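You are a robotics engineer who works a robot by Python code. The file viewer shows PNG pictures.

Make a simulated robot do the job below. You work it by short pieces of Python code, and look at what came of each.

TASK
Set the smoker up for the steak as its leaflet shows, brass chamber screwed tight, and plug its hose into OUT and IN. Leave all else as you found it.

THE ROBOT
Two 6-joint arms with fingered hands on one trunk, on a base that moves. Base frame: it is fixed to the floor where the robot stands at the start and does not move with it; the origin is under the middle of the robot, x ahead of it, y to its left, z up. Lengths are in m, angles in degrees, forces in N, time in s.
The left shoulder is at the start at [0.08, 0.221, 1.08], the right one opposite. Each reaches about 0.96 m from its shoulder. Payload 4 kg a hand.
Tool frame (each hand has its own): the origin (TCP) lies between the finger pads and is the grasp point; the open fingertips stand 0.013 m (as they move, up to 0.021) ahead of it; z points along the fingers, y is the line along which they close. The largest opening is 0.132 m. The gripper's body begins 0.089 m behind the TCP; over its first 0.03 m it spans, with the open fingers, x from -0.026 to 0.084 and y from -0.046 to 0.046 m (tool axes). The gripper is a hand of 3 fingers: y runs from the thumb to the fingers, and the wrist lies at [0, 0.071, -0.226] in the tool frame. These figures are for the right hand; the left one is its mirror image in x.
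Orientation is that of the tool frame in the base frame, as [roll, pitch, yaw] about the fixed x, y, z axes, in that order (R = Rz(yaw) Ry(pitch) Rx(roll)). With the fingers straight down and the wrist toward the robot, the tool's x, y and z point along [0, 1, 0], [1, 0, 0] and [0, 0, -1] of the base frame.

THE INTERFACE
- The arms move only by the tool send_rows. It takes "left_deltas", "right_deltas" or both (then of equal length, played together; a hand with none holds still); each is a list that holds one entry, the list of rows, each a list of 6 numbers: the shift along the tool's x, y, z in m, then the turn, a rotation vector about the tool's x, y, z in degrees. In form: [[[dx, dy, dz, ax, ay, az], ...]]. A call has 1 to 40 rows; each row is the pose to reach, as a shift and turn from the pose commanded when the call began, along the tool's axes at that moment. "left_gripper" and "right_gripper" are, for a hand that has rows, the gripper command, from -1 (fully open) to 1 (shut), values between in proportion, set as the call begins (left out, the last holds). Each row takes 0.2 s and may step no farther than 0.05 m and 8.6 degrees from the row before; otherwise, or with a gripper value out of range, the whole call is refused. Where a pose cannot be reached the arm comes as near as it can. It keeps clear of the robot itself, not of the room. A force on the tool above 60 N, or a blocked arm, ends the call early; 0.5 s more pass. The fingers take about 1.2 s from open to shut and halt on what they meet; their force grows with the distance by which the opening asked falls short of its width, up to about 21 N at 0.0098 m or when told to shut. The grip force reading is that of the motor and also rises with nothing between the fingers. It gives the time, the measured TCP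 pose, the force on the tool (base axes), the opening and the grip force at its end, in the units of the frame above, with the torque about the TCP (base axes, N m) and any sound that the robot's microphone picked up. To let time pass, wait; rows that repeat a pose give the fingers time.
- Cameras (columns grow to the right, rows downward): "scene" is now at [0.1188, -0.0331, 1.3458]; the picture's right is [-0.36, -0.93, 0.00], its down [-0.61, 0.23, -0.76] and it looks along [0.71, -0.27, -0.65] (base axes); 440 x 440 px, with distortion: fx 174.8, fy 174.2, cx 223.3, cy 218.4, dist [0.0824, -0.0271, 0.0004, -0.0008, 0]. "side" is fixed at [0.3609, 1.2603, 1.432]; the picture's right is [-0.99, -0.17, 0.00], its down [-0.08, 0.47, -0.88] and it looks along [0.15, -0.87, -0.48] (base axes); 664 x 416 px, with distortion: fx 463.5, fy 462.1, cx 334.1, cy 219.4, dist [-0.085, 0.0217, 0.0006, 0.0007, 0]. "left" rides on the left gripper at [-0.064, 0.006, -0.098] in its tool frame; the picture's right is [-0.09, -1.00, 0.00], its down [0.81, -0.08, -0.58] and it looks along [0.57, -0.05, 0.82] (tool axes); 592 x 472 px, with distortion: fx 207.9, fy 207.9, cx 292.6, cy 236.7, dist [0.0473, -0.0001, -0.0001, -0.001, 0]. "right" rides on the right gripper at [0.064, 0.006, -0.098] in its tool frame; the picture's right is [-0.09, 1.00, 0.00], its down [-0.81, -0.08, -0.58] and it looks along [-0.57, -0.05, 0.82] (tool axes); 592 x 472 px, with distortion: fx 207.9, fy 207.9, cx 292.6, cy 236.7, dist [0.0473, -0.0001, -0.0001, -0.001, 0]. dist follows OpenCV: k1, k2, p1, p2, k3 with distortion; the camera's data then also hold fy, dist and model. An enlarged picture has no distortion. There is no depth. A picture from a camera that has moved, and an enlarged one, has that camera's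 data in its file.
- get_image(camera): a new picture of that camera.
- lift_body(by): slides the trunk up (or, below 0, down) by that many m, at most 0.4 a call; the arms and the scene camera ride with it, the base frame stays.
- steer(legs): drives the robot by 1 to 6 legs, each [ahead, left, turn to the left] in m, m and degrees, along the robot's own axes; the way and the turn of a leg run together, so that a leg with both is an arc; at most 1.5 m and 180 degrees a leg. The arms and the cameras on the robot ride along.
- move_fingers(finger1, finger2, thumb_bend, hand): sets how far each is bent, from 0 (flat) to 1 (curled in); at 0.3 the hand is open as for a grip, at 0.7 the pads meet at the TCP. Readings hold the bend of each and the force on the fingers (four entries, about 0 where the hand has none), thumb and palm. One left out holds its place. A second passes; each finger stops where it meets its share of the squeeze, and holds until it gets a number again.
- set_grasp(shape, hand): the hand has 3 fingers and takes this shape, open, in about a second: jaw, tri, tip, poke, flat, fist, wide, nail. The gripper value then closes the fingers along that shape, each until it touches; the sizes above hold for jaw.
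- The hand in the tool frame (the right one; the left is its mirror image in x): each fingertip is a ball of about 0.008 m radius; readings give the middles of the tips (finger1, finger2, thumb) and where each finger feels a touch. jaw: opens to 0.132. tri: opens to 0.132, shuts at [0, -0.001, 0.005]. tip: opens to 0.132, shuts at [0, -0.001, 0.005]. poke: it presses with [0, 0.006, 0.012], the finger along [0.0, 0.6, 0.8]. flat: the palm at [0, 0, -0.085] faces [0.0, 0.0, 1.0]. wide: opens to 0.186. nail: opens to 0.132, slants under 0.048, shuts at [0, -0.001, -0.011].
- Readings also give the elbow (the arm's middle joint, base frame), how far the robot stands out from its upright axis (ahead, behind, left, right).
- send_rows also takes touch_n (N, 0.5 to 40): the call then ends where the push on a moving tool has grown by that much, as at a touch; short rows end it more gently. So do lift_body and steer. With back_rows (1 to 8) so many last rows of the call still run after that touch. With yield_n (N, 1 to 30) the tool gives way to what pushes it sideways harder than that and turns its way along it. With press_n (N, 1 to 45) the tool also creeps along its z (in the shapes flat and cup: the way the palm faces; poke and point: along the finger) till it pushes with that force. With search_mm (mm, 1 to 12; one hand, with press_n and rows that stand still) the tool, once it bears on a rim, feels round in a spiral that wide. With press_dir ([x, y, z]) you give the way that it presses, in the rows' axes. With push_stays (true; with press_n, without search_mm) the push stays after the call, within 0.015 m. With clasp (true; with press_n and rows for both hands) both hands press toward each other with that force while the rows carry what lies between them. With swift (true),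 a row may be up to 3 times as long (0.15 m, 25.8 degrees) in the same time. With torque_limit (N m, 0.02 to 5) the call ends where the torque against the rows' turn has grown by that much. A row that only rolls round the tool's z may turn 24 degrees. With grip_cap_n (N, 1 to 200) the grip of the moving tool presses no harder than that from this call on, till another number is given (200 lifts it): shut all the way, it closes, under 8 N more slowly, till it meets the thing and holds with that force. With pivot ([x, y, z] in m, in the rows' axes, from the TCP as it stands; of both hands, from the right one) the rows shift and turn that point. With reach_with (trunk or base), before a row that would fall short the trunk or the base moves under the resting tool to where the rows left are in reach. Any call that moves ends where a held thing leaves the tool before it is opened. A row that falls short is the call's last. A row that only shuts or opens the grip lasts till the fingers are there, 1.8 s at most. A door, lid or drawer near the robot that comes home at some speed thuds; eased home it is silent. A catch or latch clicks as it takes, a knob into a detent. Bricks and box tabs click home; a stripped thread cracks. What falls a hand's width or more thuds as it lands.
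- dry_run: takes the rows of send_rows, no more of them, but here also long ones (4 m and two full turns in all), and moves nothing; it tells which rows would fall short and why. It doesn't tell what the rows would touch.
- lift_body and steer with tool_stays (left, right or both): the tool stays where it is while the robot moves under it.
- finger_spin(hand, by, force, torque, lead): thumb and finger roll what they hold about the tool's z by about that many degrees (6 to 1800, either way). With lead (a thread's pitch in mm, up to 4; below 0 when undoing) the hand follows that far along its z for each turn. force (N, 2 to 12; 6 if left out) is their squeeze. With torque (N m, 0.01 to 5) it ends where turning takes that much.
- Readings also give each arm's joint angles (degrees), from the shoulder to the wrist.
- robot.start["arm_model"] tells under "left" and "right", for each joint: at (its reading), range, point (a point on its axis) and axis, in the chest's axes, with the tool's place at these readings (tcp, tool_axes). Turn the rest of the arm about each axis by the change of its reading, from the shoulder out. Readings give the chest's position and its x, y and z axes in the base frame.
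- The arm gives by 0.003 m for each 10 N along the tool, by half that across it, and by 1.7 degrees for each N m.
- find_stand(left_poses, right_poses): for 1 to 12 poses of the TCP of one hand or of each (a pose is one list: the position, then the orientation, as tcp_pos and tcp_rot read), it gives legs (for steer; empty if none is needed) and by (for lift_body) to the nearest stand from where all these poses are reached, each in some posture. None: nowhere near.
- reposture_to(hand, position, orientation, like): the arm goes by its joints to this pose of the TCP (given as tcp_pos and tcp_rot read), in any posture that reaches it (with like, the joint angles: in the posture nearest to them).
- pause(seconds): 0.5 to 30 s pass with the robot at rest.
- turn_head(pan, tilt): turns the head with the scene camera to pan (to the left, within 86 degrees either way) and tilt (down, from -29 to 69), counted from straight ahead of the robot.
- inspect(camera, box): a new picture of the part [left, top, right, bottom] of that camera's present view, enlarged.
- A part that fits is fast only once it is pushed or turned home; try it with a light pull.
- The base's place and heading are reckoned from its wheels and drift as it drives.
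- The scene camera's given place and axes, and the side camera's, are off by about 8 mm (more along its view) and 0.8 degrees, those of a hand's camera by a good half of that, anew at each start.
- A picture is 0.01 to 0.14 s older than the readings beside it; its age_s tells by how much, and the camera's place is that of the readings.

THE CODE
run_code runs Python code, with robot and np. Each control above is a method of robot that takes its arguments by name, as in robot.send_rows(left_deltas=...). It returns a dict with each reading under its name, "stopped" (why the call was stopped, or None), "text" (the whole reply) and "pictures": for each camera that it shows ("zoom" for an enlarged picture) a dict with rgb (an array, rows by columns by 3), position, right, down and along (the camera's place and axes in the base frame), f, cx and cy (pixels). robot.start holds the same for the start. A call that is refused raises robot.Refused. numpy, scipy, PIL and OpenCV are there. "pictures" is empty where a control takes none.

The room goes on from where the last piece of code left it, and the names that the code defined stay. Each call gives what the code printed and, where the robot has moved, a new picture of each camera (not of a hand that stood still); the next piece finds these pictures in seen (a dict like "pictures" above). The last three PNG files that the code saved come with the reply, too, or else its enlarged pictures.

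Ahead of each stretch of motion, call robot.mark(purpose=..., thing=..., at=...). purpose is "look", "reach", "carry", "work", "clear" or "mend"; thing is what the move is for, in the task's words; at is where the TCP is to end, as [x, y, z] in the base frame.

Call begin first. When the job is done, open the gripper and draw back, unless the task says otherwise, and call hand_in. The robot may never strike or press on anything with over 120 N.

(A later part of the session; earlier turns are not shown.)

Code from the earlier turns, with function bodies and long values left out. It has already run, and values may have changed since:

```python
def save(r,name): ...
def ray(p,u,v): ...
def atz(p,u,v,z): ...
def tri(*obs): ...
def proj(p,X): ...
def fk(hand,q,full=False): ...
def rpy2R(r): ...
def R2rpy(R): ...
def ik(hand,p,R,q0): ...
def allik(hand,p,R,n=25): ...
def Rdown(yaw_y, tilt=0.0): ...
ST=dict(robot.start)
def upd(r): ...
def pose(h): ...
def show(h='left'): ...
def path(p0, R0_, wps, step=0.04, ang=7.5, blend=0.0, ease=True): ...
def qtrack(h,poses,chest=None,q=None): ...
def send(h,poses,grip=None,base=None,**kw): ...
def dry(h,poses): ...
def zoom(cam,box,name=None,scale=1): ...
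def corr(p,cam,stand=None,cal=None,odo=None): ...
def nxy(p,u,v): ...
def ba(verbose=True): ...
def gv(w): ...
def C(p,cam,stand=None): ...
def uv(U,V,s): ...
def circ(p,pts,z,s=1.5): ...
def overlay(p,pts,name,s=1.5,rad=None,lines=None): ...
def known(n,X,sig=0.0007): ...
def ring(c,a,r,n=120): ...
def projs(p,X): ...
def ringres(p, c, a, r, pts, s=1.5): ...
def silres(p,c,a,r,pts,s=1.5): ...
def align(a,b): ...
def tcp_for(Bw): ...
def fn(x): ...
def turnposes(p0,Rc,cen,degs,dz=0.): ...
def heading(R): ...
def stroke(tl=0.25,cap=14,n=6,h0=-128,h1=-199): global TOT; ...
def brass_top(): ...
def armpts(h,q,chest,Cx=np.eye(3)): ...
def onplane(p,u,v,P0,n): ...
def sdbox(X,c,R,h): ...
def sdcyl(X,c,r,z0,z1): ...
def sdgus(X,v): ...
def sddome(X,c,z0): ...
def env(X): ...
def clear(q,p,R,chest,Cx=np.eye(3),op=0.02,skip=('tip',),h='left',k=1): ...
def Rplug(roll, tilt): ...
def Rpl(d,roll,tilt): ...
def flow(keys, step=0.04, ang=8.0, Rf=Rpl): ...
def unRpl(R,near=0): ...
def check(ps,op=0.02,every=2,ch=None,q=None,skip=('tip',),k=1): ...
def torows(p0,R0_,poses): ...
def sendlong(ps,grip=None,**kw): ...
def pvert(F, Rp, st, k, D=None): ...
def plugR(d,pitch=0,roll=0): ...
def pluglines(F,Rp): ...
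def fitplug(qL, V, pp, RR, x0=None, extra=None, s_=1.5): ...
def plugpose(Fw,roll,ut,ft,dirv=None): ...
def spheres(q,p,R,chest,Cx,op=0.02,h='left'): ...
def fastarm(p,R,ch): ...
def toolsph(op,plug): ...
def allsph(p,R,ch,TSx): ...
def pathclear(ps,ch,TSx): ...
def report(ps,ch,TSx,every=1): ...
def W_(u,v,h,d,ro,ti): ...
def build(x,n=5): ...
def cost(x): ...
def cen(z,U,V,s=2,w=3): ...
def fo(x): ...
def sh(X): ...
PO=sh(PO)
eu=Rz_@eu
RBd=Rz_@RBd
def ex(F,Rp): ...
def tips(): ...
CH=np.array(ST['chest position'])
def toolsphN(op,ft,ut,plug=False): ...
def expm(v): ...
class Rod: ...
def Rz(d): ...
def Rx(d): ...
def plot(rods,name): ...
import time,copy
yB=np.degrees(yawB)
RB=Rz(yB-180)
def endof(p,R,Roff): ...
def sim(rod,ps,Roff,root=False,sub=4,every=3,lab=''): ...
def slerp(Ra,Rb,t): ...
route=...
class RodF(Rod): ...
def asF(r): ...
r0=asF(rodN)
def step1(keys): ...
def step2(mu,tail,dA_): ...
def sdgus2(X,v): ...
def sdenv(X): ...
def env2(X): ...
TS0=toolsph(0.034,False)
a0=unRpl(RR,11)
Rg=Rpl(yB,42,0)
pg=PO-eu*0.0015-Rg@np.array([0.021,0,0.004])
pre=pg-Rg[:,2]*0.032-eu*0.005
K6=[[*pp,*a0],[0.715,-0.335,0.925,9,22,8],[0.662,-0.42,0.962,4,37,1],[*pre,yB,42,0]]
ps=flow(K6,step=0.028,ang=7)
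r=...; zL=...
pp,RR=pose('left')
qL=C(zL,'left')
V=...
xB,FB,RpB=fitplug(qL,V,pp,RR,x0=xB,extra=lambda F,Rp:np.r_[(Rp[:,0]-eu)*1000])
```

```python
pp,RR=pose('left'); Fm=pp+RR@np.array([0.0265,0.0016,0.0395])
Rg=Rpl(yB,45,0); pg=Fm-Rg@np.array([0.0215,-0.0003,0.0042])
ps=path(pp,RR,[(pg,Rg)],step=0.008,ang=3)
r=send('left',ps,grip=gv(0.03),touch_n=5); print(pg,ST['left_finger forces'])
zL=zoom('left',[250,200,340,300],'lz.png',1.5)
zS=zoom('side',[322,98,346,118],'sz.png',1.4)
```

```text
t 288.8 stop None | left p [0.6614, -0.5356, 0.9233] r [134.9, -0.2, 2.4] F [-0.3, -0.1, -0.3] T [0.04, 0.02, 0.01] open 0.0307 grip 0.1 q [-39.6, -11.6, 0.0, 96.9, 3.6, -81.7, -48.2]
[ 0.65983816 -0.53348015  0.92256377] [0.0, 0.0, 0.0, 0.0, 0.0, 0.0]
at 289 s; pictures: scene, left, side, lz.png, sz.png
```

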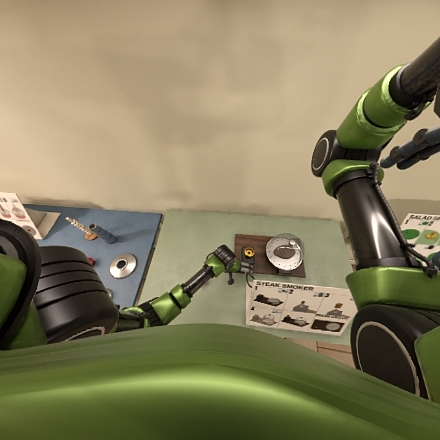

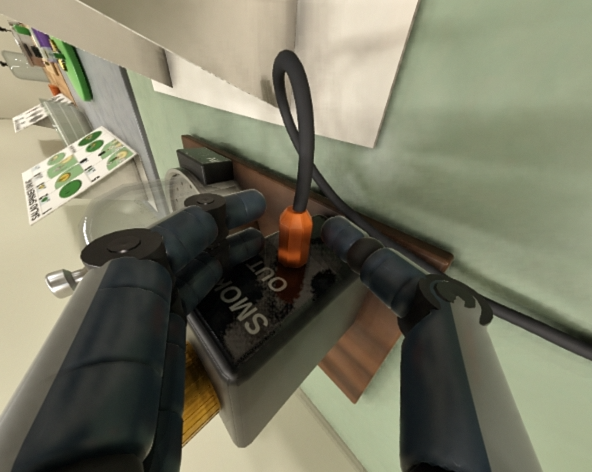

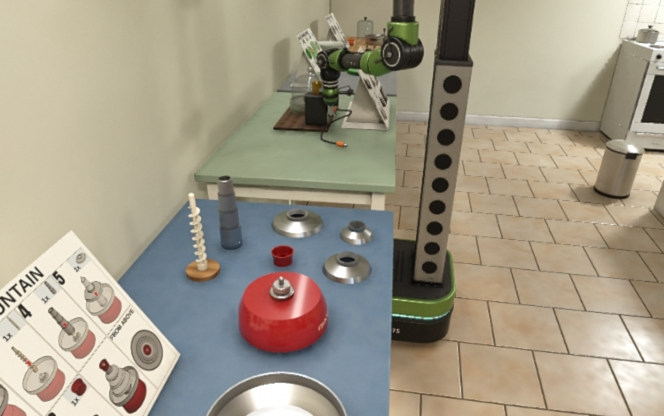

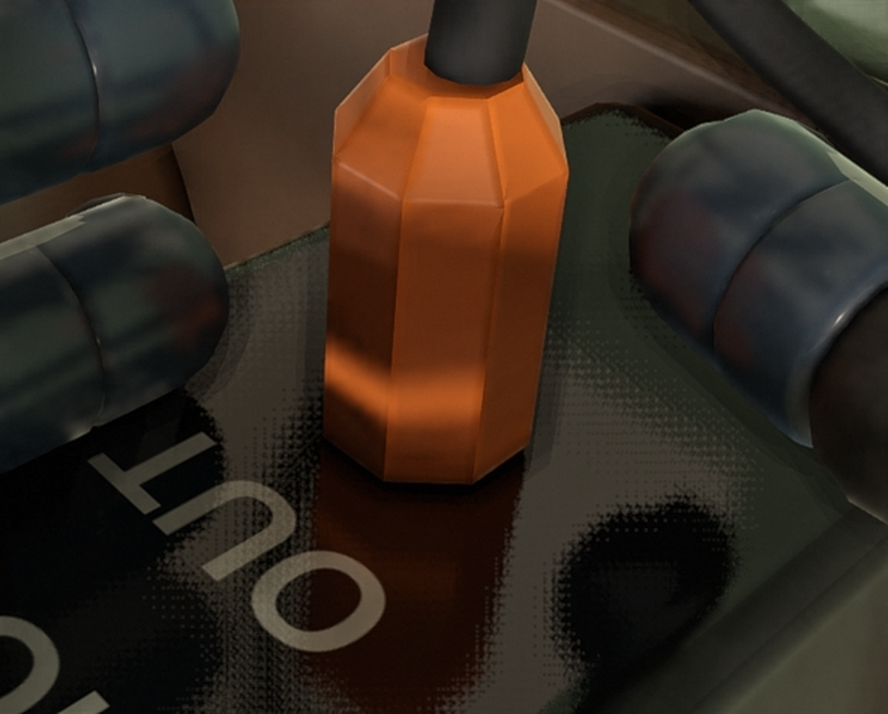

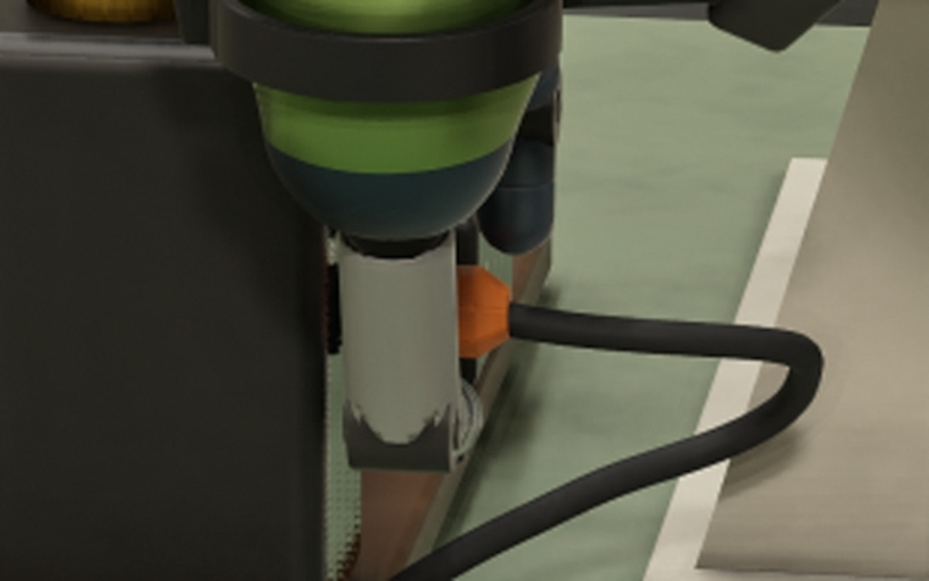

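```python
pp,RR=pose('left'); qL=C(zL,'left')
V={('f',-2):(324,440),('f',-1):(385,481),('f',1):(473,484),('f',2):(527,446),('r',-3):(335,112),('r',-2):(334,159),('r',-1):(402,199),('r',1):(503,205),('r',2):(568,170),('t',-2):(390,76),('t',-1):(428,96),('t',1):(489,98),('t',2):(526,81)}
xB,FB,RpB=fitplug(qL,V,pp,RR,x0=[0.021,0,0.004,0,0,0]); print(FB.round(4),RpB[:,0].round(3),((FB-PO)@RBd).round(4)); print(RR.T@(PO-pp))
```

```text
plug in tool [ 0.0198 -0.0016  0.0033] [-2.   0.7  1.6] res 2.9
[ 0.6812 -0.536   0.9199] [ 0.998  0.052 -0.024] [-0.0004 -0.0004 -0.001 ]
[ 0.02019366 -0.00115832  0.00233757]
at 289 s; pictures: none, as the robot has not moved
```

```python
r=upd(robot.send_rows(left_deltas=[[[0,-0.0008,0,0,0,0]]],left_gripper=1.0,grip_cap_n=20)); show(); tips()
robot.mark(purpose='mend',thing='hose plug (pull out of OUT)',at=[0.636,-0.536,0.923])
r=upd(robot.send_rows(left_deltas=[[[-0.005*k,0,0,0,0,0] for k in range(1,6)]],touch_n=28)); show(); tips(); print(r.get('heard'),[k for k in r if 'stopped' in k])
zL=zoom('left',[250,200,340,300],'lz.png',1.5)
zS=zoom('side',[318,90,362,125],'sz.png',1.4)
```

```text
t 290.5 stop None | left p [0.6616, -0.5352, 0.9234] r [134.9, -0.2, 2.4] F [-0.6, 0.4, 0.1] T [-0.03, -0.02, 0.02] open 0.0121 grip 14.8 q [-39.6, -11.7, 0.0, 96.8, 3.6, -81.5, -48.2]
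[4.9, 6.5, 0.1, 0.0, 12.7, 0.1]
[-0.0121, 0.0122, 0.0052] [ 0.0032 -0.0045 -0.0007]
[0.0119, 0.0134, 0.0053] [-0.0013 -0.0052 -0.0001]
[0.0001, -0.0134, 0.0026] [-0.0004  0.0049  0.0002]
t 292.3 stop None | left p [0.6364, -0.5368, 0.9239] r [134.9, -0.2, 2.5] F [0.3, 0.6, -0.1] T [0.04, 0.01, 0.0] open 0.012 grip 19.8 q [-43.1, -14.4, 0.0, 99.4, 3.4, -81.1, -44.6]
[9.3, 9.9, 0.0, 0.0, 19.1, 0.0]
[-0.0121, 0.0122, 0.0052] [ 0.0032 -0.0046  0.0007]
[0.0119, 0.0134, 0.0053] [-0.0007 -0.0053  0.0003]
[0.0005, -0.0134, 0.0031] [-0.0008  0.0057  0.0006]
pop ['stopped']
at 293 s; pictures: scene, left, side, lz.png, sz.png
```

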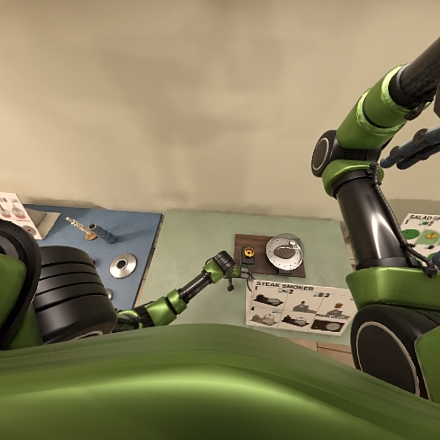

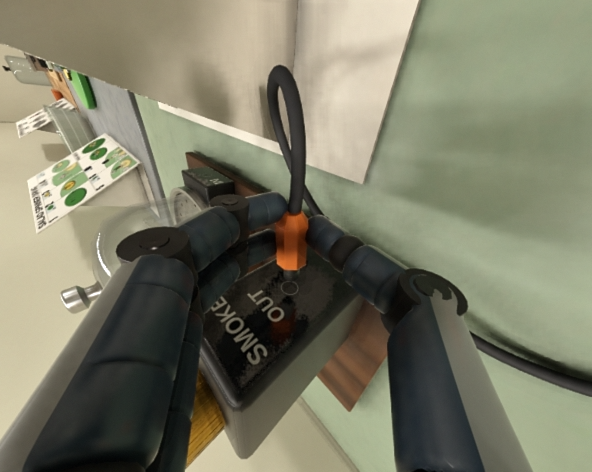

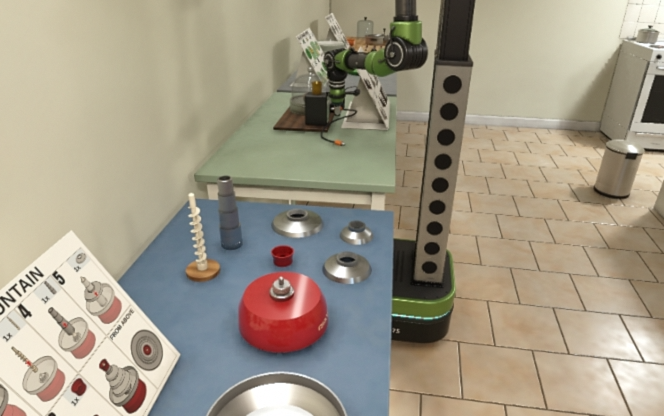

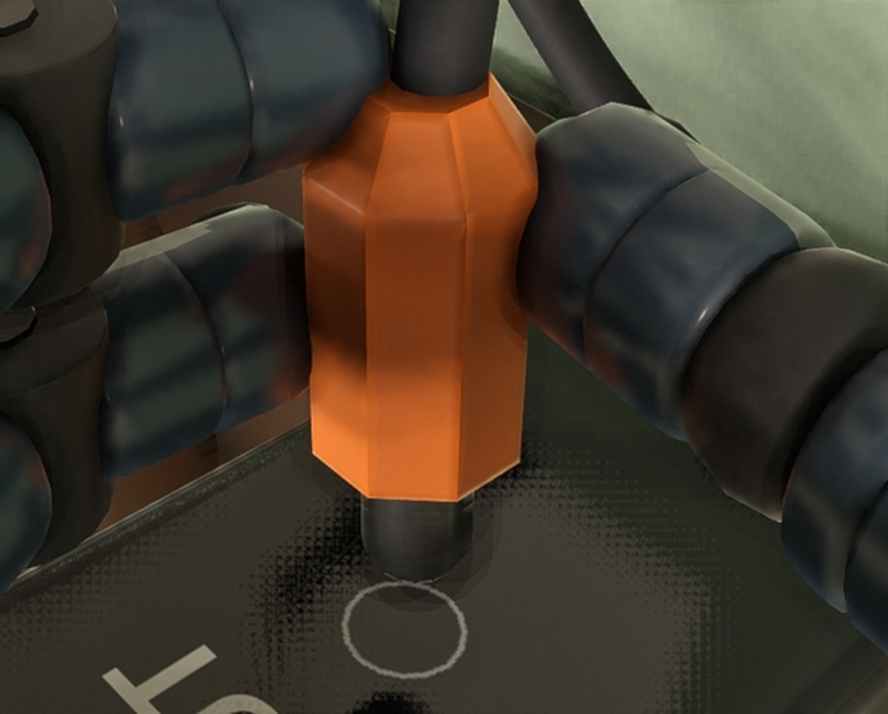

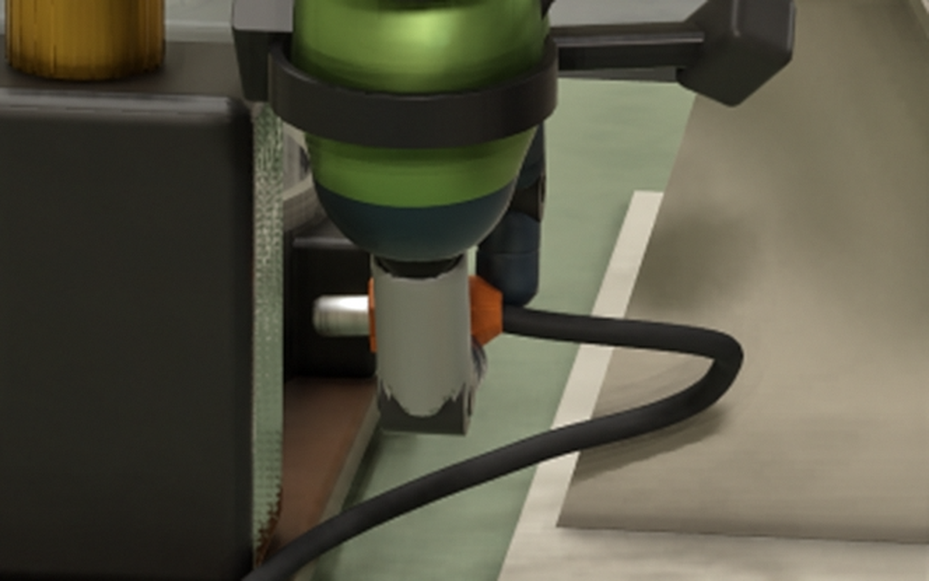

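```python
pp,RR=pose('left'); a0=unRpl(RR,2); RoB=RR.T@RB
ry=copy.deepcopy(r0); R45=RR
psY=[(pp+eu*0.025,RR),(pp,RR)]+flow([[*pp,*a0],[0.64,-0.54,0.98,1,43,4],W_(-0.022,0.165,0.158,-2,41,8),W_(-0.01,0.097,0.145,-6,38,13),W_(-0.026,0.06,0.085,-5,31,22),W_(-0.066,0.036,0.041,-2,27,27),W_(-0.055,0.012,0.014,1,25,14)],step=0.02,ang=4)+route[-4:]
o,lg=sim(ry,psY,RoB,root=True,every=3,sub=3,lab='Y')
for _ in range(10): ry.solve(ry.P[0].copy(),endof(*psY[-1],RoB)[1])
plot(o[::2]+[ry.P],'p.png')
```

```text
Y 0 [ 0.661 -0.536  0.924] M(roll,pitch,yaw) [ 20.  16. -12.] F [ 0.   0.  -0.1] E 0.061 end [ 0.56 -0.34  0.85]
Y 3 [ 0.638 -0.538  0.953] M(roll,pitch,yaw) [25. 25. -7.] F [-0.    0.09 -0.01] E 0.053 end [ 0.57 -0.35  0.85]
Y 6 [ 0.645 -0.549  1.01 ] M(roll,pitch,yaw) [31. 25. -1.] F [-0.    0.07 -0.03] E 0.05 end [ 0.6  -0.34  0.85]
Y 9 [ 0.661 -0.593  1.033] M(roll,pitch,yaw) [37.  7.  7.] F [-0.02  0.38  0.38] E 0.051 end [ 0.7  -0.32  0.88]
Y 12 [ 0.669 -0.647  1.016] M(roll,pitch,yaw) [ 31. -21.  -5.] F [0.02 0.1  2.35] E 0.046 end [ 0.83 -0.5   0.87]
Y 15 [ 0.656 -0.675  0.966] M(roll,pitch,yaw) [ 41. -24.  33.] F [0.24 0.33 0.05] E 0.055 end [ 0.83 -0.52  0.87]
Y 18 [ 0.62  -0.697  0.926] M(roll,pitch,yaw) [ 42. -74.  55.] F [1.   0.21 0.3 ] E 0.093 end [ 0.82 -0.53  0.87]
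Y 21 [ 0.621 -0.72   0.896] M(roll,pitch,yaw) [ 41. -79.  56.] F [0.82 0.03 0.22] E 0.112 end [ 0.81 -0.54  0.86]
Y 24 [ 0.643 -0.735  0.882] M(roll,pitch,yaw) [ 43. -72.  59.] F [ 0.76 -0.03  0.22] E 0.117 end [ 0.81 -0.54  0.86]
Y 27 [ 0.666 -0.735  0.882] M(roll,pitch,yaw) [ 44. -60.  49.] F [0.63 0.06 0.09] E 0.101 end [ 0.81 -0.53  0.86]
at 293 s; pictures: p.png
```

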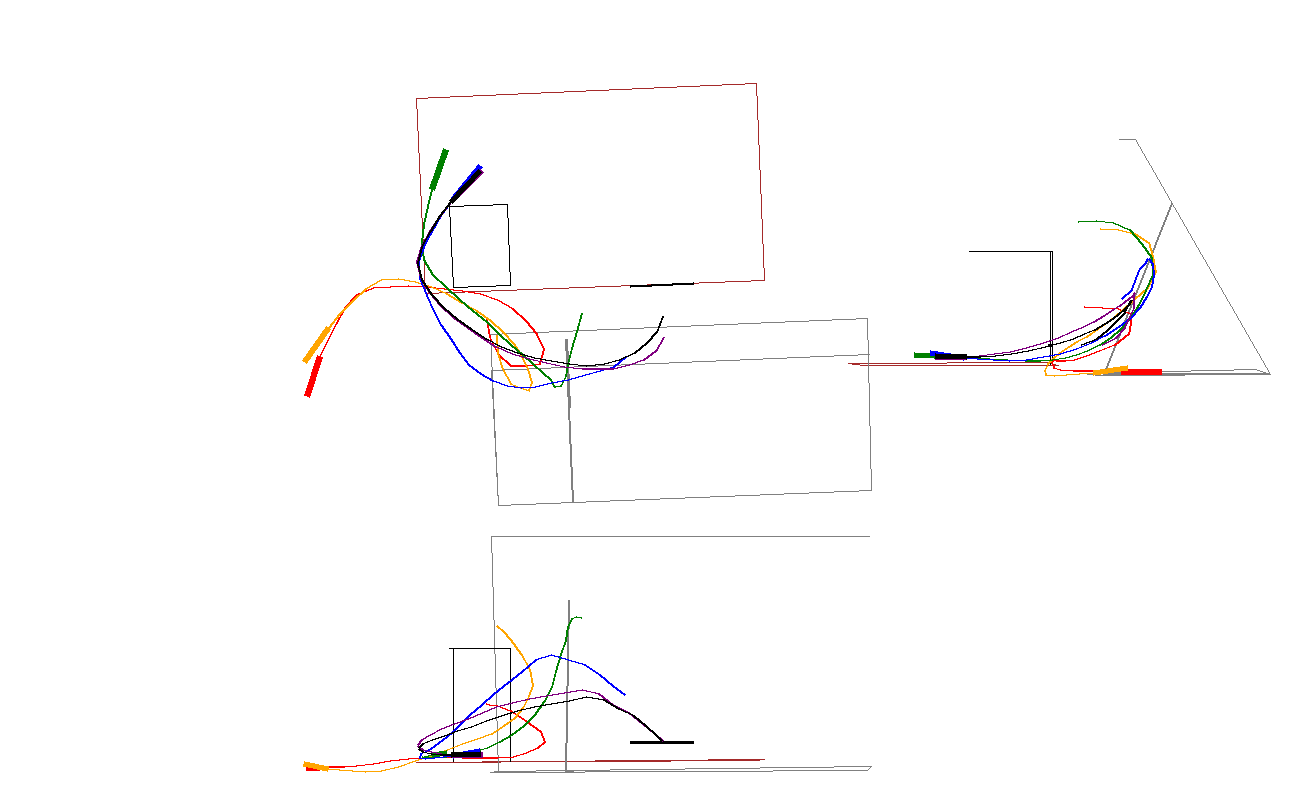

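```python
pp,RR=pose('left'); a0=unRpl(RR,2)
K7=[[*pp,*a0],[0.628,-0.48,0.938,2,43,0],[0.632,-0.36,0.947,-3,38,0],[0.645,-0.23,0.92,-12,28,0],[0.655,-0.125,0.864,-20,18,0]]
ps=flow(K7,step=0.025,ang=6); print(len(ps)); check(ps,op=0.016,every=4)
ry=copy.deepcopy(r0); o,lg=sim(ry,[(pp+eu*0.025,RR),(pp,RR)]+ps,RoB,root=True,every=6,sub=5); d=ry.P[-1]-ry.P[-2]; print(ry.P[-2].round(3),np.degrees(np.arctan2(d[1],d[0])))
r=dry('left',ps)
if 'every row is in reach' in r['text']:
    robot.mark(purpose='mend',thing='hose (unroll its loop on the free table)',at=[0.655,-0.125,0.864])
    r=send('left',ps); tips(); print(r.get('heard'))
    zL=zoom('left',[250,200,340,300],'lz.png',1.5)
    zS=zoom('side',[260,95,385,185],'sz.png',1.4)
    zC=zoom('scene',[150,215,265,320],'cz.png',1.8)
```

```text
19
0 [ 0.634 -0.526  0.927] [-42 -16 101   3 -82 -46] 0.0 [(0.021, 'smoker', 'finger')]
4 [ 0.629 -0.431  0.943] [-27 -23 110   1 -86 -63] 0.0 [(0.059, 'smoker', 'finger')]
8 [ 0.634 -0.335  0.946] [ -6 -25 113  -3 -88 -88] 0.0 [(0.081, 'table', 'finger')]
12 [ 0.644 -0.242  0.924] [  10  -23  109  -10  -83 -110] 0.0 [(0.063, 'table', 'finger')]
16 [ 0.652 -0.155  0.884] [  22  -19  100  -15  -70 -126] 0.0 [(0.027, 'table', 'finger')]
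18 [ 0.655 -0.125  0.864] [  26  -17   96  -17  -64 -130] 0.0 [(0.009, 'table', 'finger')]
worst (0.009, 'table', 'finger')
 0 [ 0.661 -0.536  0.924] M(roll,pitch,yaw) [ 20.  16. -12.] F [ 0.   0.  -0.1] E 0.061 end [ 0.56 -0.34  0.85]
 6 [ 0.629 -0.431  0.943] M(roll,pitch,yaw) [  8.  11. -10.] F [-0.    0.04 -0.03] E 0.032 end [ 0.59 -0.34  0.85]
 12 [ 0.638 -0.288  0.937] M(roll,pitch,yaw) [ 7. 14. -2.] F [ 0.    0.   -0.12] E 0.012 end [ 0.74 -0.31  0.85]
 18 [ 0.652 -0.155  0.884] M(roll,pitch,yaw) [ -3.  17. -14.] F [ 0.    0.   -0.09] E 0.006 end [ 0.79 -0.34  0.85]
 20 [ 0.655 -0.125  0.864] M(roll,pitch,yaw) [ -8.  12. -21.] F [ 0.    0.   -0.02] E 0.008 end [ 0.79 -0.34  0.85]
[ 0.749 -0.362  0.848] 24.06887210733052
every row is in reach
left fingertips at the last pose, as now bent (base frame): [[0.639, -0.133, 0.861], [0.661, -0.143, 0.861], [0.658, -0.114, 0.855]]
t 300.3 stop None | left p [0.6551, -0.123, 0.8599] r [161.6, -0.3, -19.8] F [0.0, -0.4, 0.3] T [0.0, 0.03, -0.01] open 0.012 grip 19.7 q [26.9, -16.8, 0.0, 94.9, -16.4, -62.7, -130.9]
[8.3, 9.5, 0.0, 0.0, 18.5, 0.0]
[-0.0121, 0.0122, 0.0052] [ 0.0029 -0.005   0.0002]
[0.0119, 0.0134, 0.0053] [-0.0007 -0.005   0.0002]
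[0.0005, -0.0134, 0.0031] [0.0008 0.0068 0.    ]
None
at 302 s; pictures: scene, left, side, lz.png, sz.png, cz.png
```

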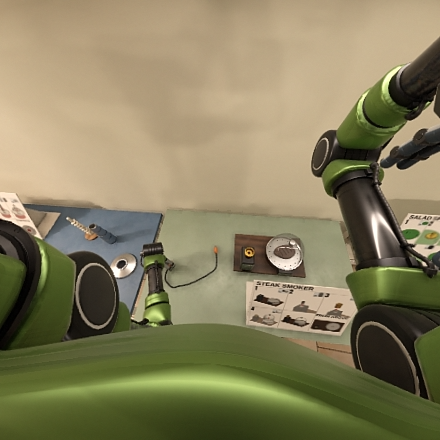

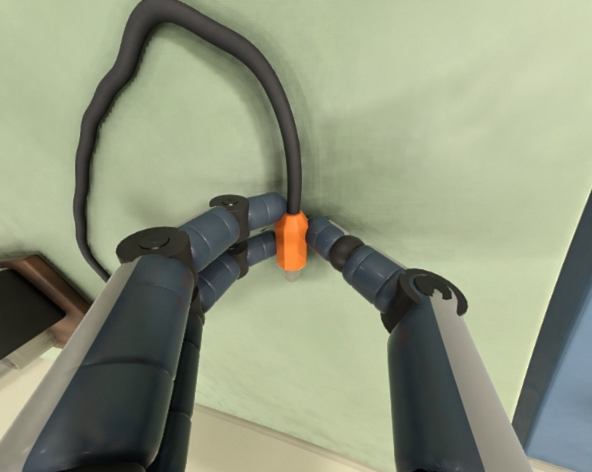

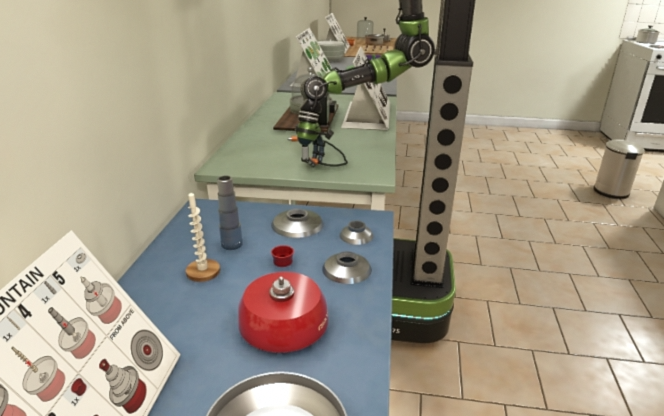

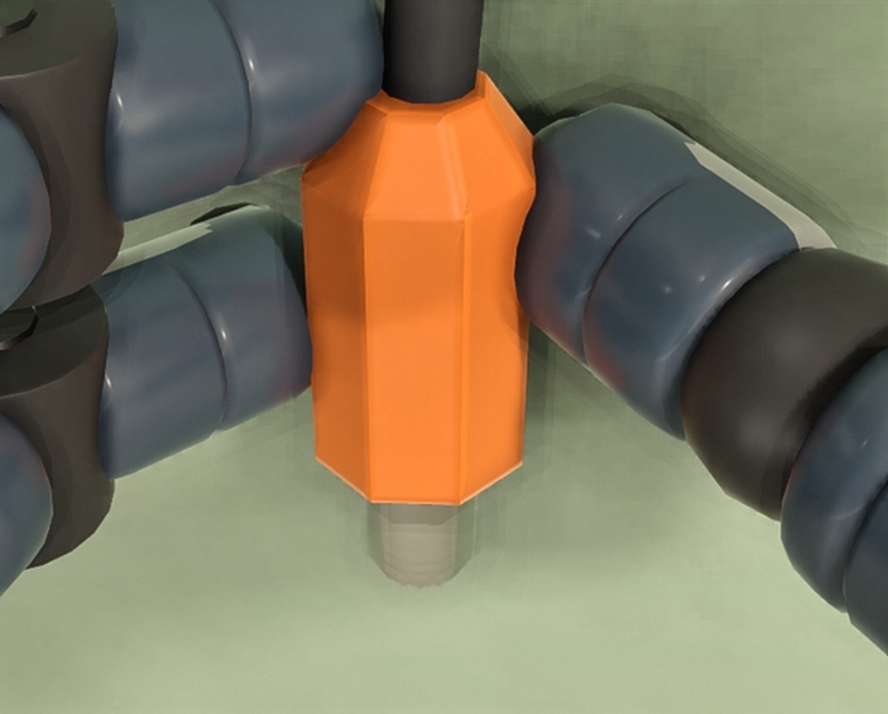

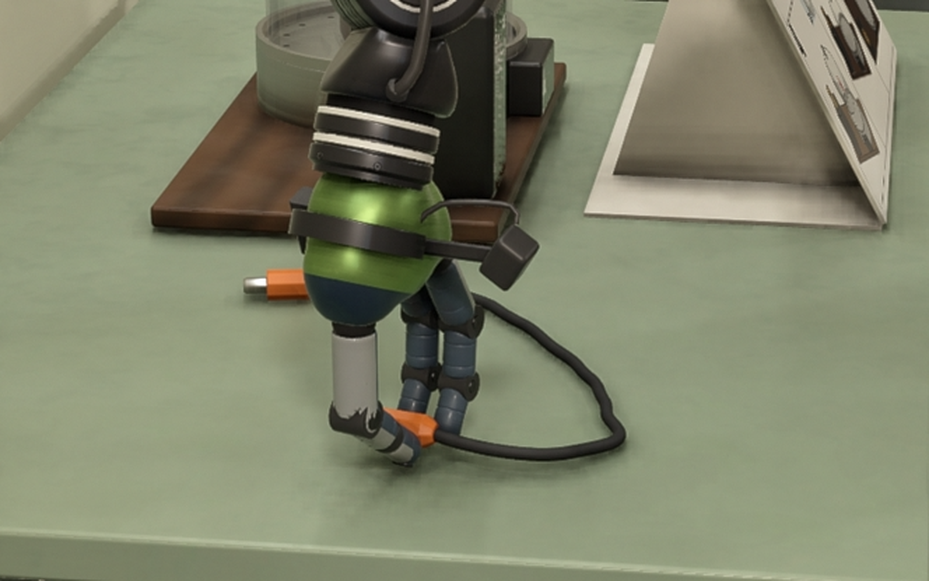

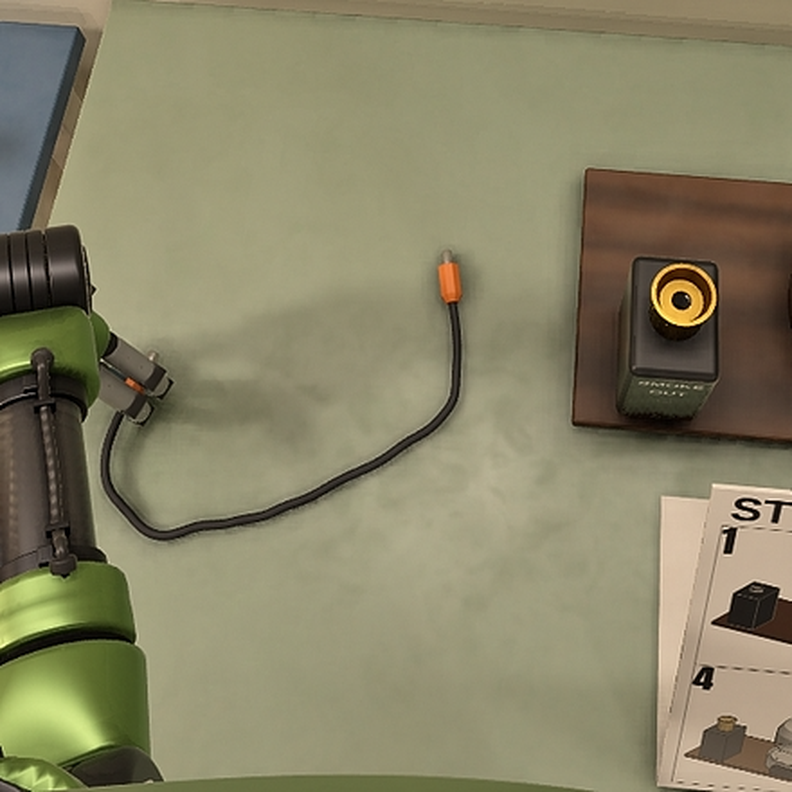

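```python
pp,RR=pose('left'); a0=unRpl(RR,-20)
qC=C(zC,'scene'); fA=atz(qC,*uv(448,264,1.8),0.85); print(fA)
hv=np.array([fA[0]-0.022,fA[1]+0.008,0.905])
K8=[[pp[0],pp[1],pp[2]+0.016,a0[0],14,0],[0.662,-0.14,0.905,-15,11,0],[0.72,-0.26,0.92,2,7,0],[*hv,14,4,0]]
ps=[(pp+[0,0,0.001],RR),(pp+[0,0,0.004],Rpl(a0[0],17,0)),(pp+[0,0,0.009],Rpl(a0[0],16,0))]+flow(K8,step=0.035,ang=7); print(len(ps)); check(ps,op=0.04,every=4)
r=dry('left',ps)
if 'every row is in reach' in r['text']:
    robot.mark(purpose='reach',thing='hose plug for IN',at=[float(fA[0]-0.016),float(fA[1]-0.004),0.84])
    r=send('left',ps,grip=gv(0.04)); print(r.get('heard'))
    r=upd(robot.set_grasp(shape='nail',hand='left')); show()
    zL=zoom('left',[240,120,350,240],'lz.png',1.5)
    zS=zoom('side',[275,122,315,152],'sz.png',1.4)
    zC=zoom('scene',[150,215,265,320],'cz.png',1.8)
```

```text
[ 0.79210693 -0.35576682  0.85      ]
12
0 [ 0.655 -0.123  0.861] [  27  -17   95  -16  -63 -131] 0.0 [(0.002, 'table', 'finger')]
4 [ 0.668 -0.154  0.909] [  12  -21  106  -28  -74 -109] 0.0 [(0.056, 'table', 'finger')]
8 [ 0.728 -0.275  0.919] [ -15   -9   98  -32 -100  -72] 0.0 [(0.069, 'table', 'finger')]
11 [ 0.77  -0.348  0.905] [ -25    3   82  -29 -107  -54] 0.0 [(0.056, 'table', 'finger')]
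worst (0.002, 'table', 'finger')
every row is in reach
left fingertips at the last pose, as now bent (base frame): [[0.76, -0.365, 0.901], [0.784, -0.361, 0.901], [0.766, -0.337, 0.901]]
t 308.2 stop None | left p [0.7696, -0.3494, 0.9056] r [176.5, -0.1, 13.8] F [-0.2, -0.9, -1.0] T [0.04, 0.01, 0.0] open 0.0406 grip 0.0 q [-25.4, 2.9, 0.0, 82.3, -28.9, -107.8, -53.9]
None
t 309.1 stop None | left p [0.7717, -0.3492, 0.904] r [176.4, 0.0, 13.8] F [-1.4, -0.1, 0.4] T [0.01, -0.01, 0.02] open 0.1304 grip 0.1 q [-25.3, 3.0, 0.0, 82.1, -28.9, -107.7, -53.9]
at 309 s; pictures: scene, left, side, lz.png, sz.png, cz.png
```

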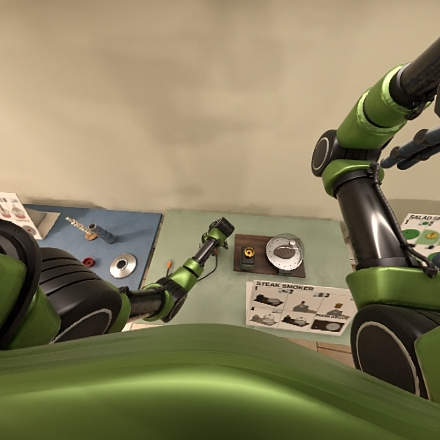

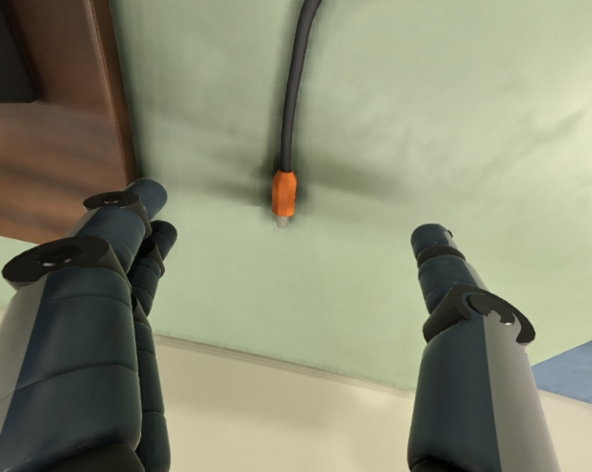

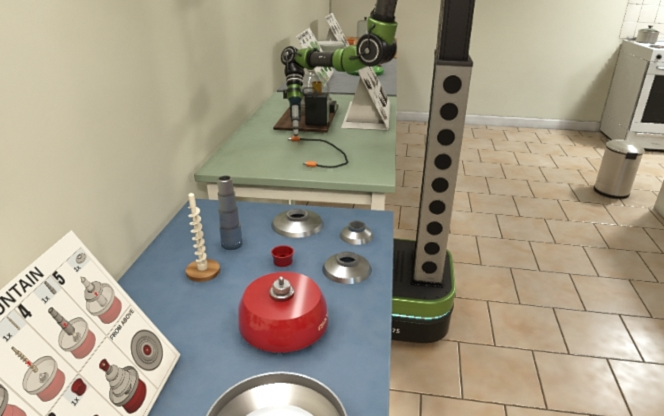

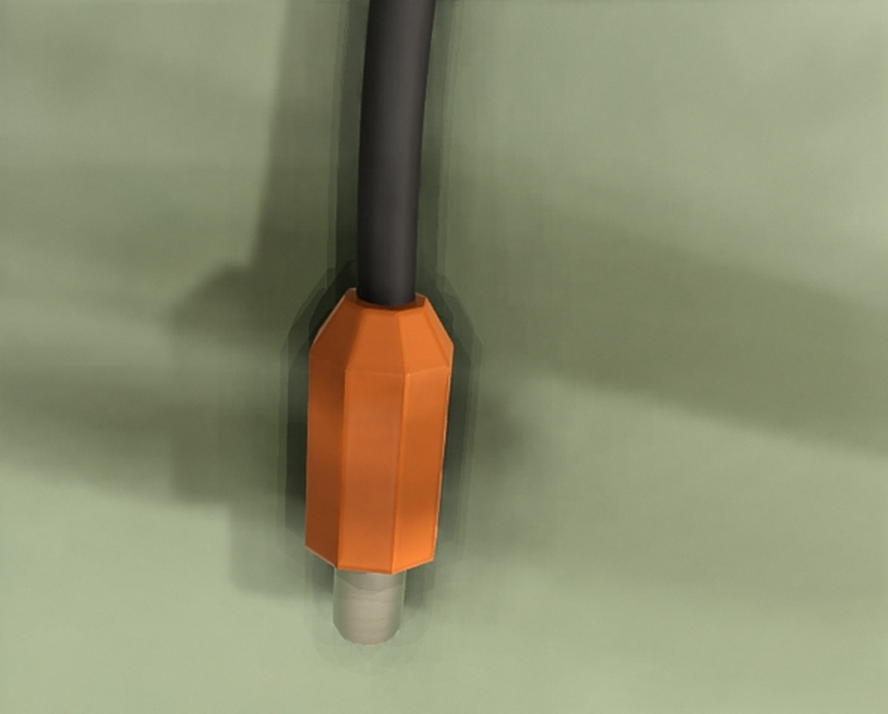

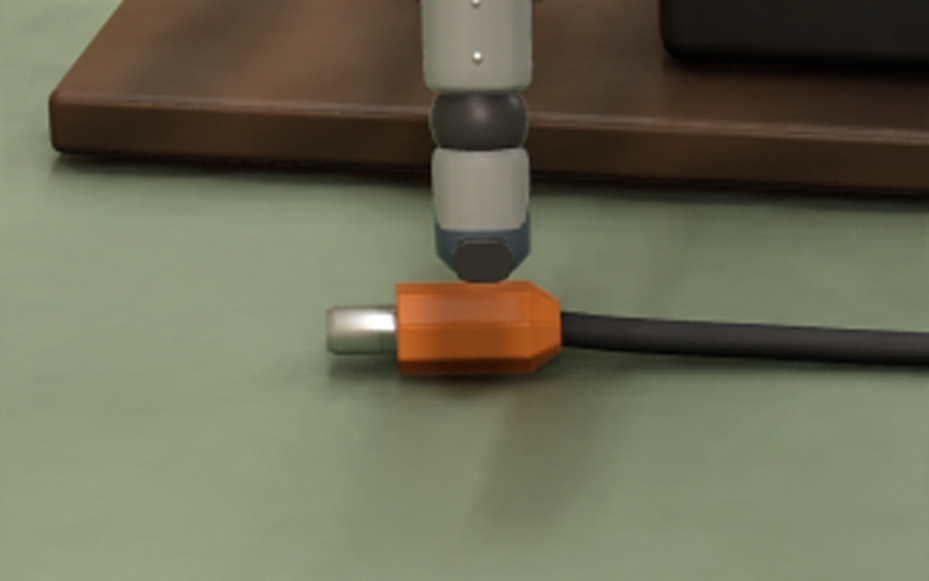

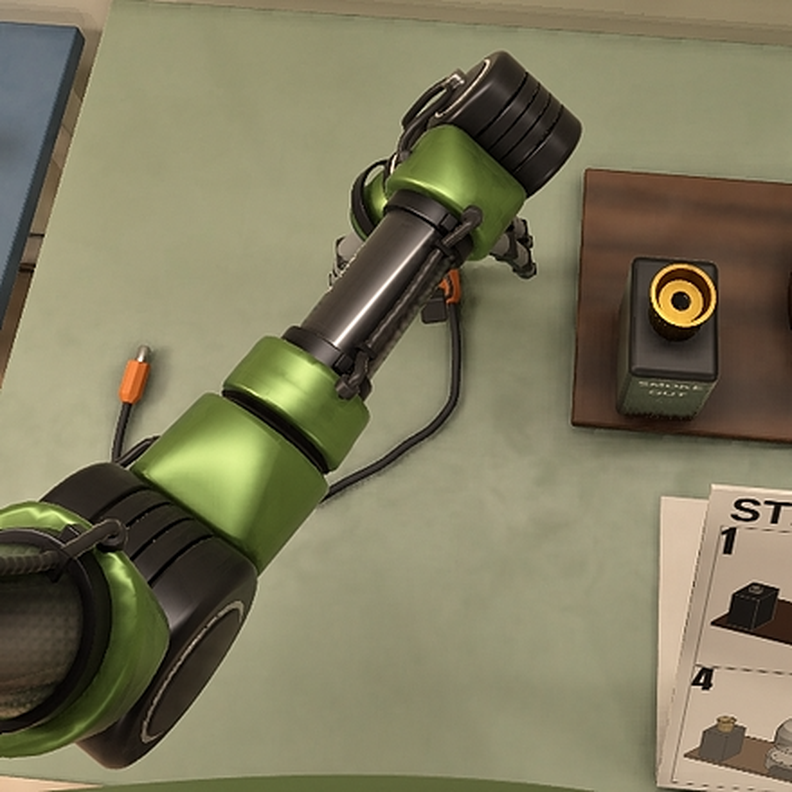

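```python
pp,RR=pose('left'); qL=C(zL,'left'); qS=C(zS,'side',0)
V={('f',-2):(305,547),('f',-1):(337,569),('f',1):(392,574),('f',2):(435,560),('r',-2):(311,353),('r',-1):(346,371),('r',1):(408,374),('r',2):(451,365),('t',-2):(349,300),('t',-1):(365,311),('t',1):(401,314),('t',2):(426,307)}
xA,FA,RpA=fitplug(qL,V,pp,RR,x0=[0.02,0,0.055,0,0,0]); print(FA.round(4),RpA[:,0].round(3))
xA,FA,RpA=fitplug(qL,V,pp,RR,x0=xA,extra=lambda F,Rp:np.r_[(F[2]-0.8478)*3000,Rp[2,0]*200]); dA=np.degrees(np.arctan2(RpA[1,0],RpA[0,0])); print(FA.round(4),dA)
print('side',atz(qS,*uv(398,329,1.4),0.848),tri((qS,*uv(398,329,1.4)),(qL,*projs(qL,[FA])[0])))
uA=np.array([np.cos(np.radians(dA)),np.sin(np.radians(dA)),0]); g=FA-0.018*uA; g[2]=0.870
ps=path(pp,RR,[(g,Rpl(dA,2.5,0))],step=0.007,ang=3); print(len(ps))
r=send('left',ps,grip=gv(0.030)); print(g,ST['left_fingertips'],ST['left_bend'])
zL=zoom('left',[225,150,365,300],'lz.png',1.5)
zS=zoom('side',[278,122,312,150],'sz.png',1.4)
```

```text
plug in tool [0.0188 0.0078 0.0589] [ 3.1 -0.4  0.4] res 2.7
[ 0.7927 -0.3559  0.8457] [0.969 0.246 0.006]
plug in tool [0.0181 0.0078 0.0573] [3.1 0.1 0.4] res 3.0
[ 0.7919 -0.3559  0.8473] 14.199057447398271
side [ 0.79067547 -0.35864758  0.848     ] (array([ 0.7904, -0.3561,  0.8491]), [0.0005, 0.0005])
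7
t 311.2 stop None | left p [0.7734, -0.3608, 0.8723] r [177.5, -0.1, 14.2] F [0.7, -0.1, -0.4] T [-0.03, -0.03, 0.0] open 0.0315 grip 0.0 q [-27.0, 6.1, 0.0, 72.6, -28.1, -103.7, -49.0]
[ 0.77449051 -0.36033331  0.87      ] [[-0.0118, 0.0221, -0.0104], [0.0127, 0.0232, -0.0107], [0.0004, -0.0235, -0.0123]] [0.66, 0.66, 0.48]
at 311 s; pictures: scene, left, side, lz.png, sz.png
```

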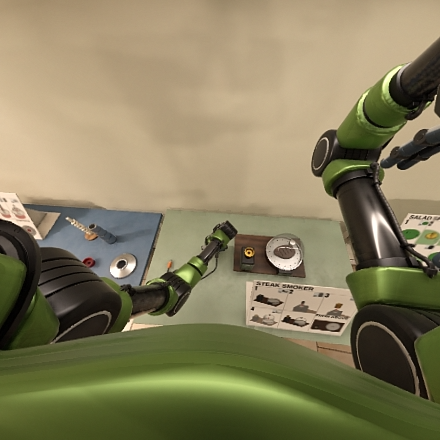

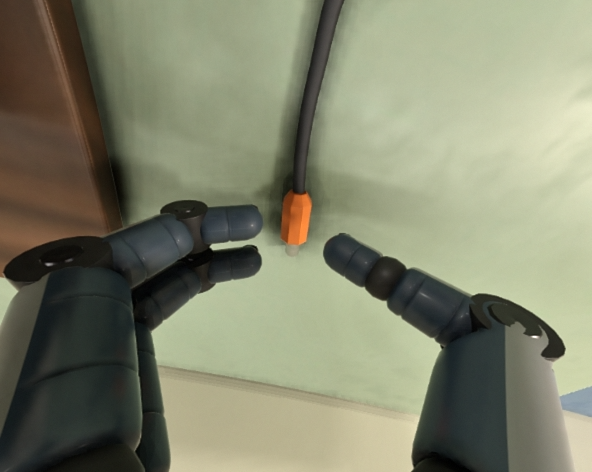

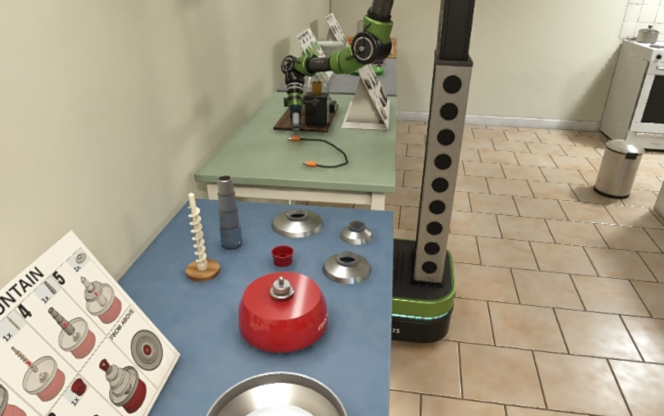

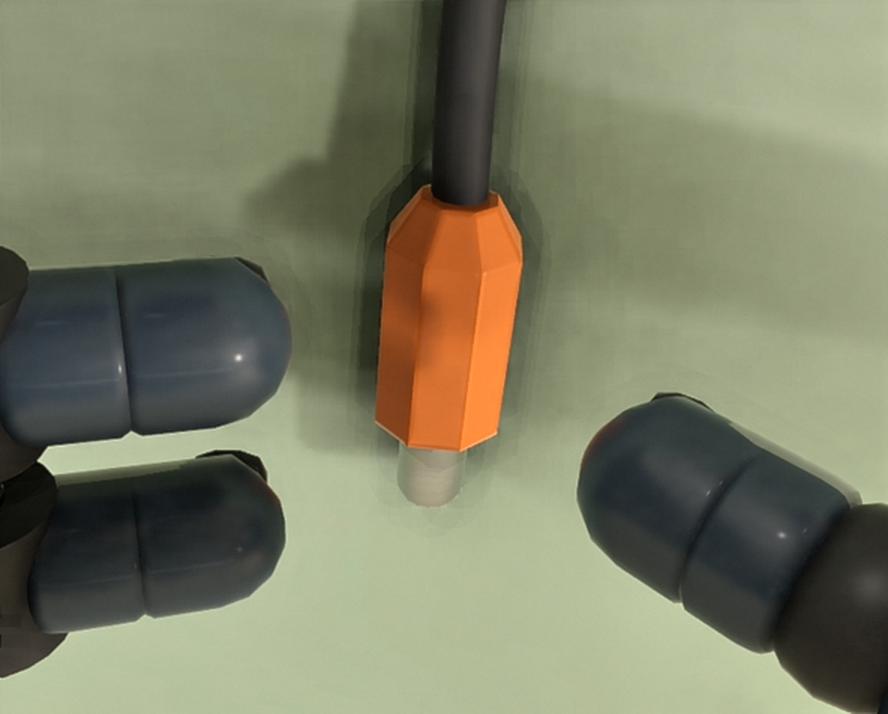

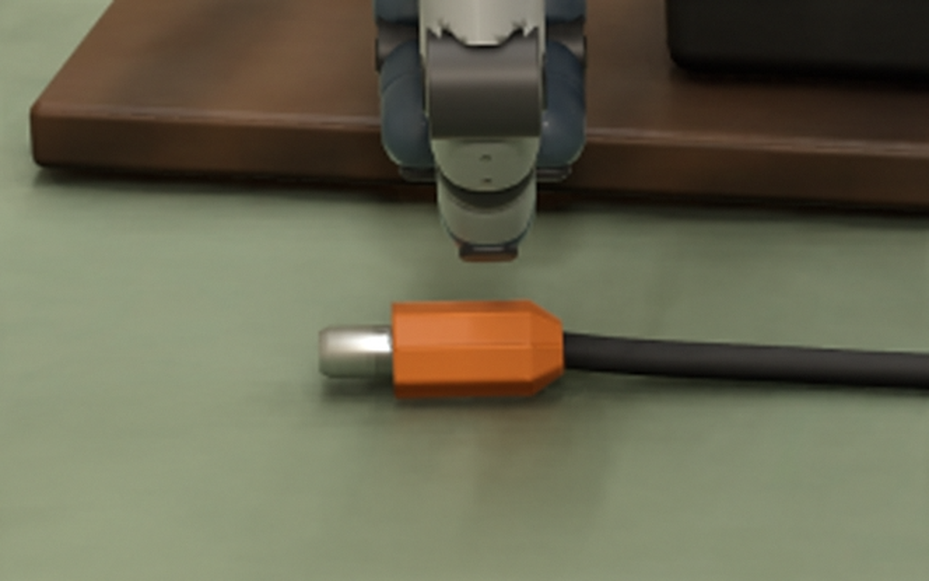

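```python
pp,RR=pose('left'); qL=C(zL,'left'); qS=C(zS,'side',0)
V={('f',-2):(374,420),('f',-1):(408,445),('f',1):(460,450),('f',2):(497,434),('r',-2):(387,243),('r',-1):(424,267),('r',1):(484,273),('r',2):(522,260),('t',-2):(421,197),('t',-1):(442,208),('t',1):(477,211),('t',2):(499,202)}
xA,FA,RpA=fitplug(qL,V,pp,RR,x0=[0.02,0,0.025,0,0,0]); print(FA.round(4),RpA[:,0].round(3))
xA,FA,RpA=fitplug(qL,V,pp,RR,x0=xA,extra=lambda F,Rp:np.r_[(F[2]-0.8478)*3000,Rp[2,0]*200]); dA=np.degrees(np.arctan2(RpA[1,0],RpA[0,0])); print(FA.round(4),dA)
uA=np.array([np.cos(np.radians(dA)),np.sin(np.radians(dA)),0]); Rg=Rpl(dA,2.0,0); g=FA-Rg@np.array([0.0178,-0.0003,-0.011]); g[2]=0.8398
ps=path(pp,RR,[(g,Rg)],step=0.007,ang=3); print(len(ps))
r=send('left',ps,touch_n=3); print(g,ST['left_fingertips'],ST['left_finger forces'],ST['left_touch'])
zL=zoom('left',[245,210,345,320],'lz.png',1.5)
zS=zoom('side',[282,128,308,148],'sz.png',1.4)
```

```text
plug in tool [ 0.0189 -0.0022  0.0238] [2.5 0.2 0.2] res 2.5
[ 0.7915 -0.355   0.8484] [ 0.969  0.249 -0.001]
plug in tool [ 0.0192 -0.0022  0.0243] [2.5 0.  0.2] res 2.6
[ 0.7917 -0.355   0.848 ] 14.397155292109433
6
t 313.1 stop None | left p [0.7721, -0.3606, 0.8394] r [178.1, -0.1, 14.7] F [-1.0, 1.4, 1.4] T [0.03, 0.03, 0.0] open 0.0295 grip 0.0 q [-27.1, 8.6, 0.0, 63.6, -27.7, -98.6, -45.5]
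[ 0.77466035 -0.36004195  0.8398    ] [[-0.0122, 0.023, -0.0113], [0.0127, 0.0232, -0.0107], [0.0003, -0.0241, -0.0121]] [0.1, 0.1, 0.0, 0.0, 1.8, 0.1] [None, None, [-0.0005, -0.0232, -0.0007]]
at 313 s; pictures: scene, left, side, lz.png, sz.png
```

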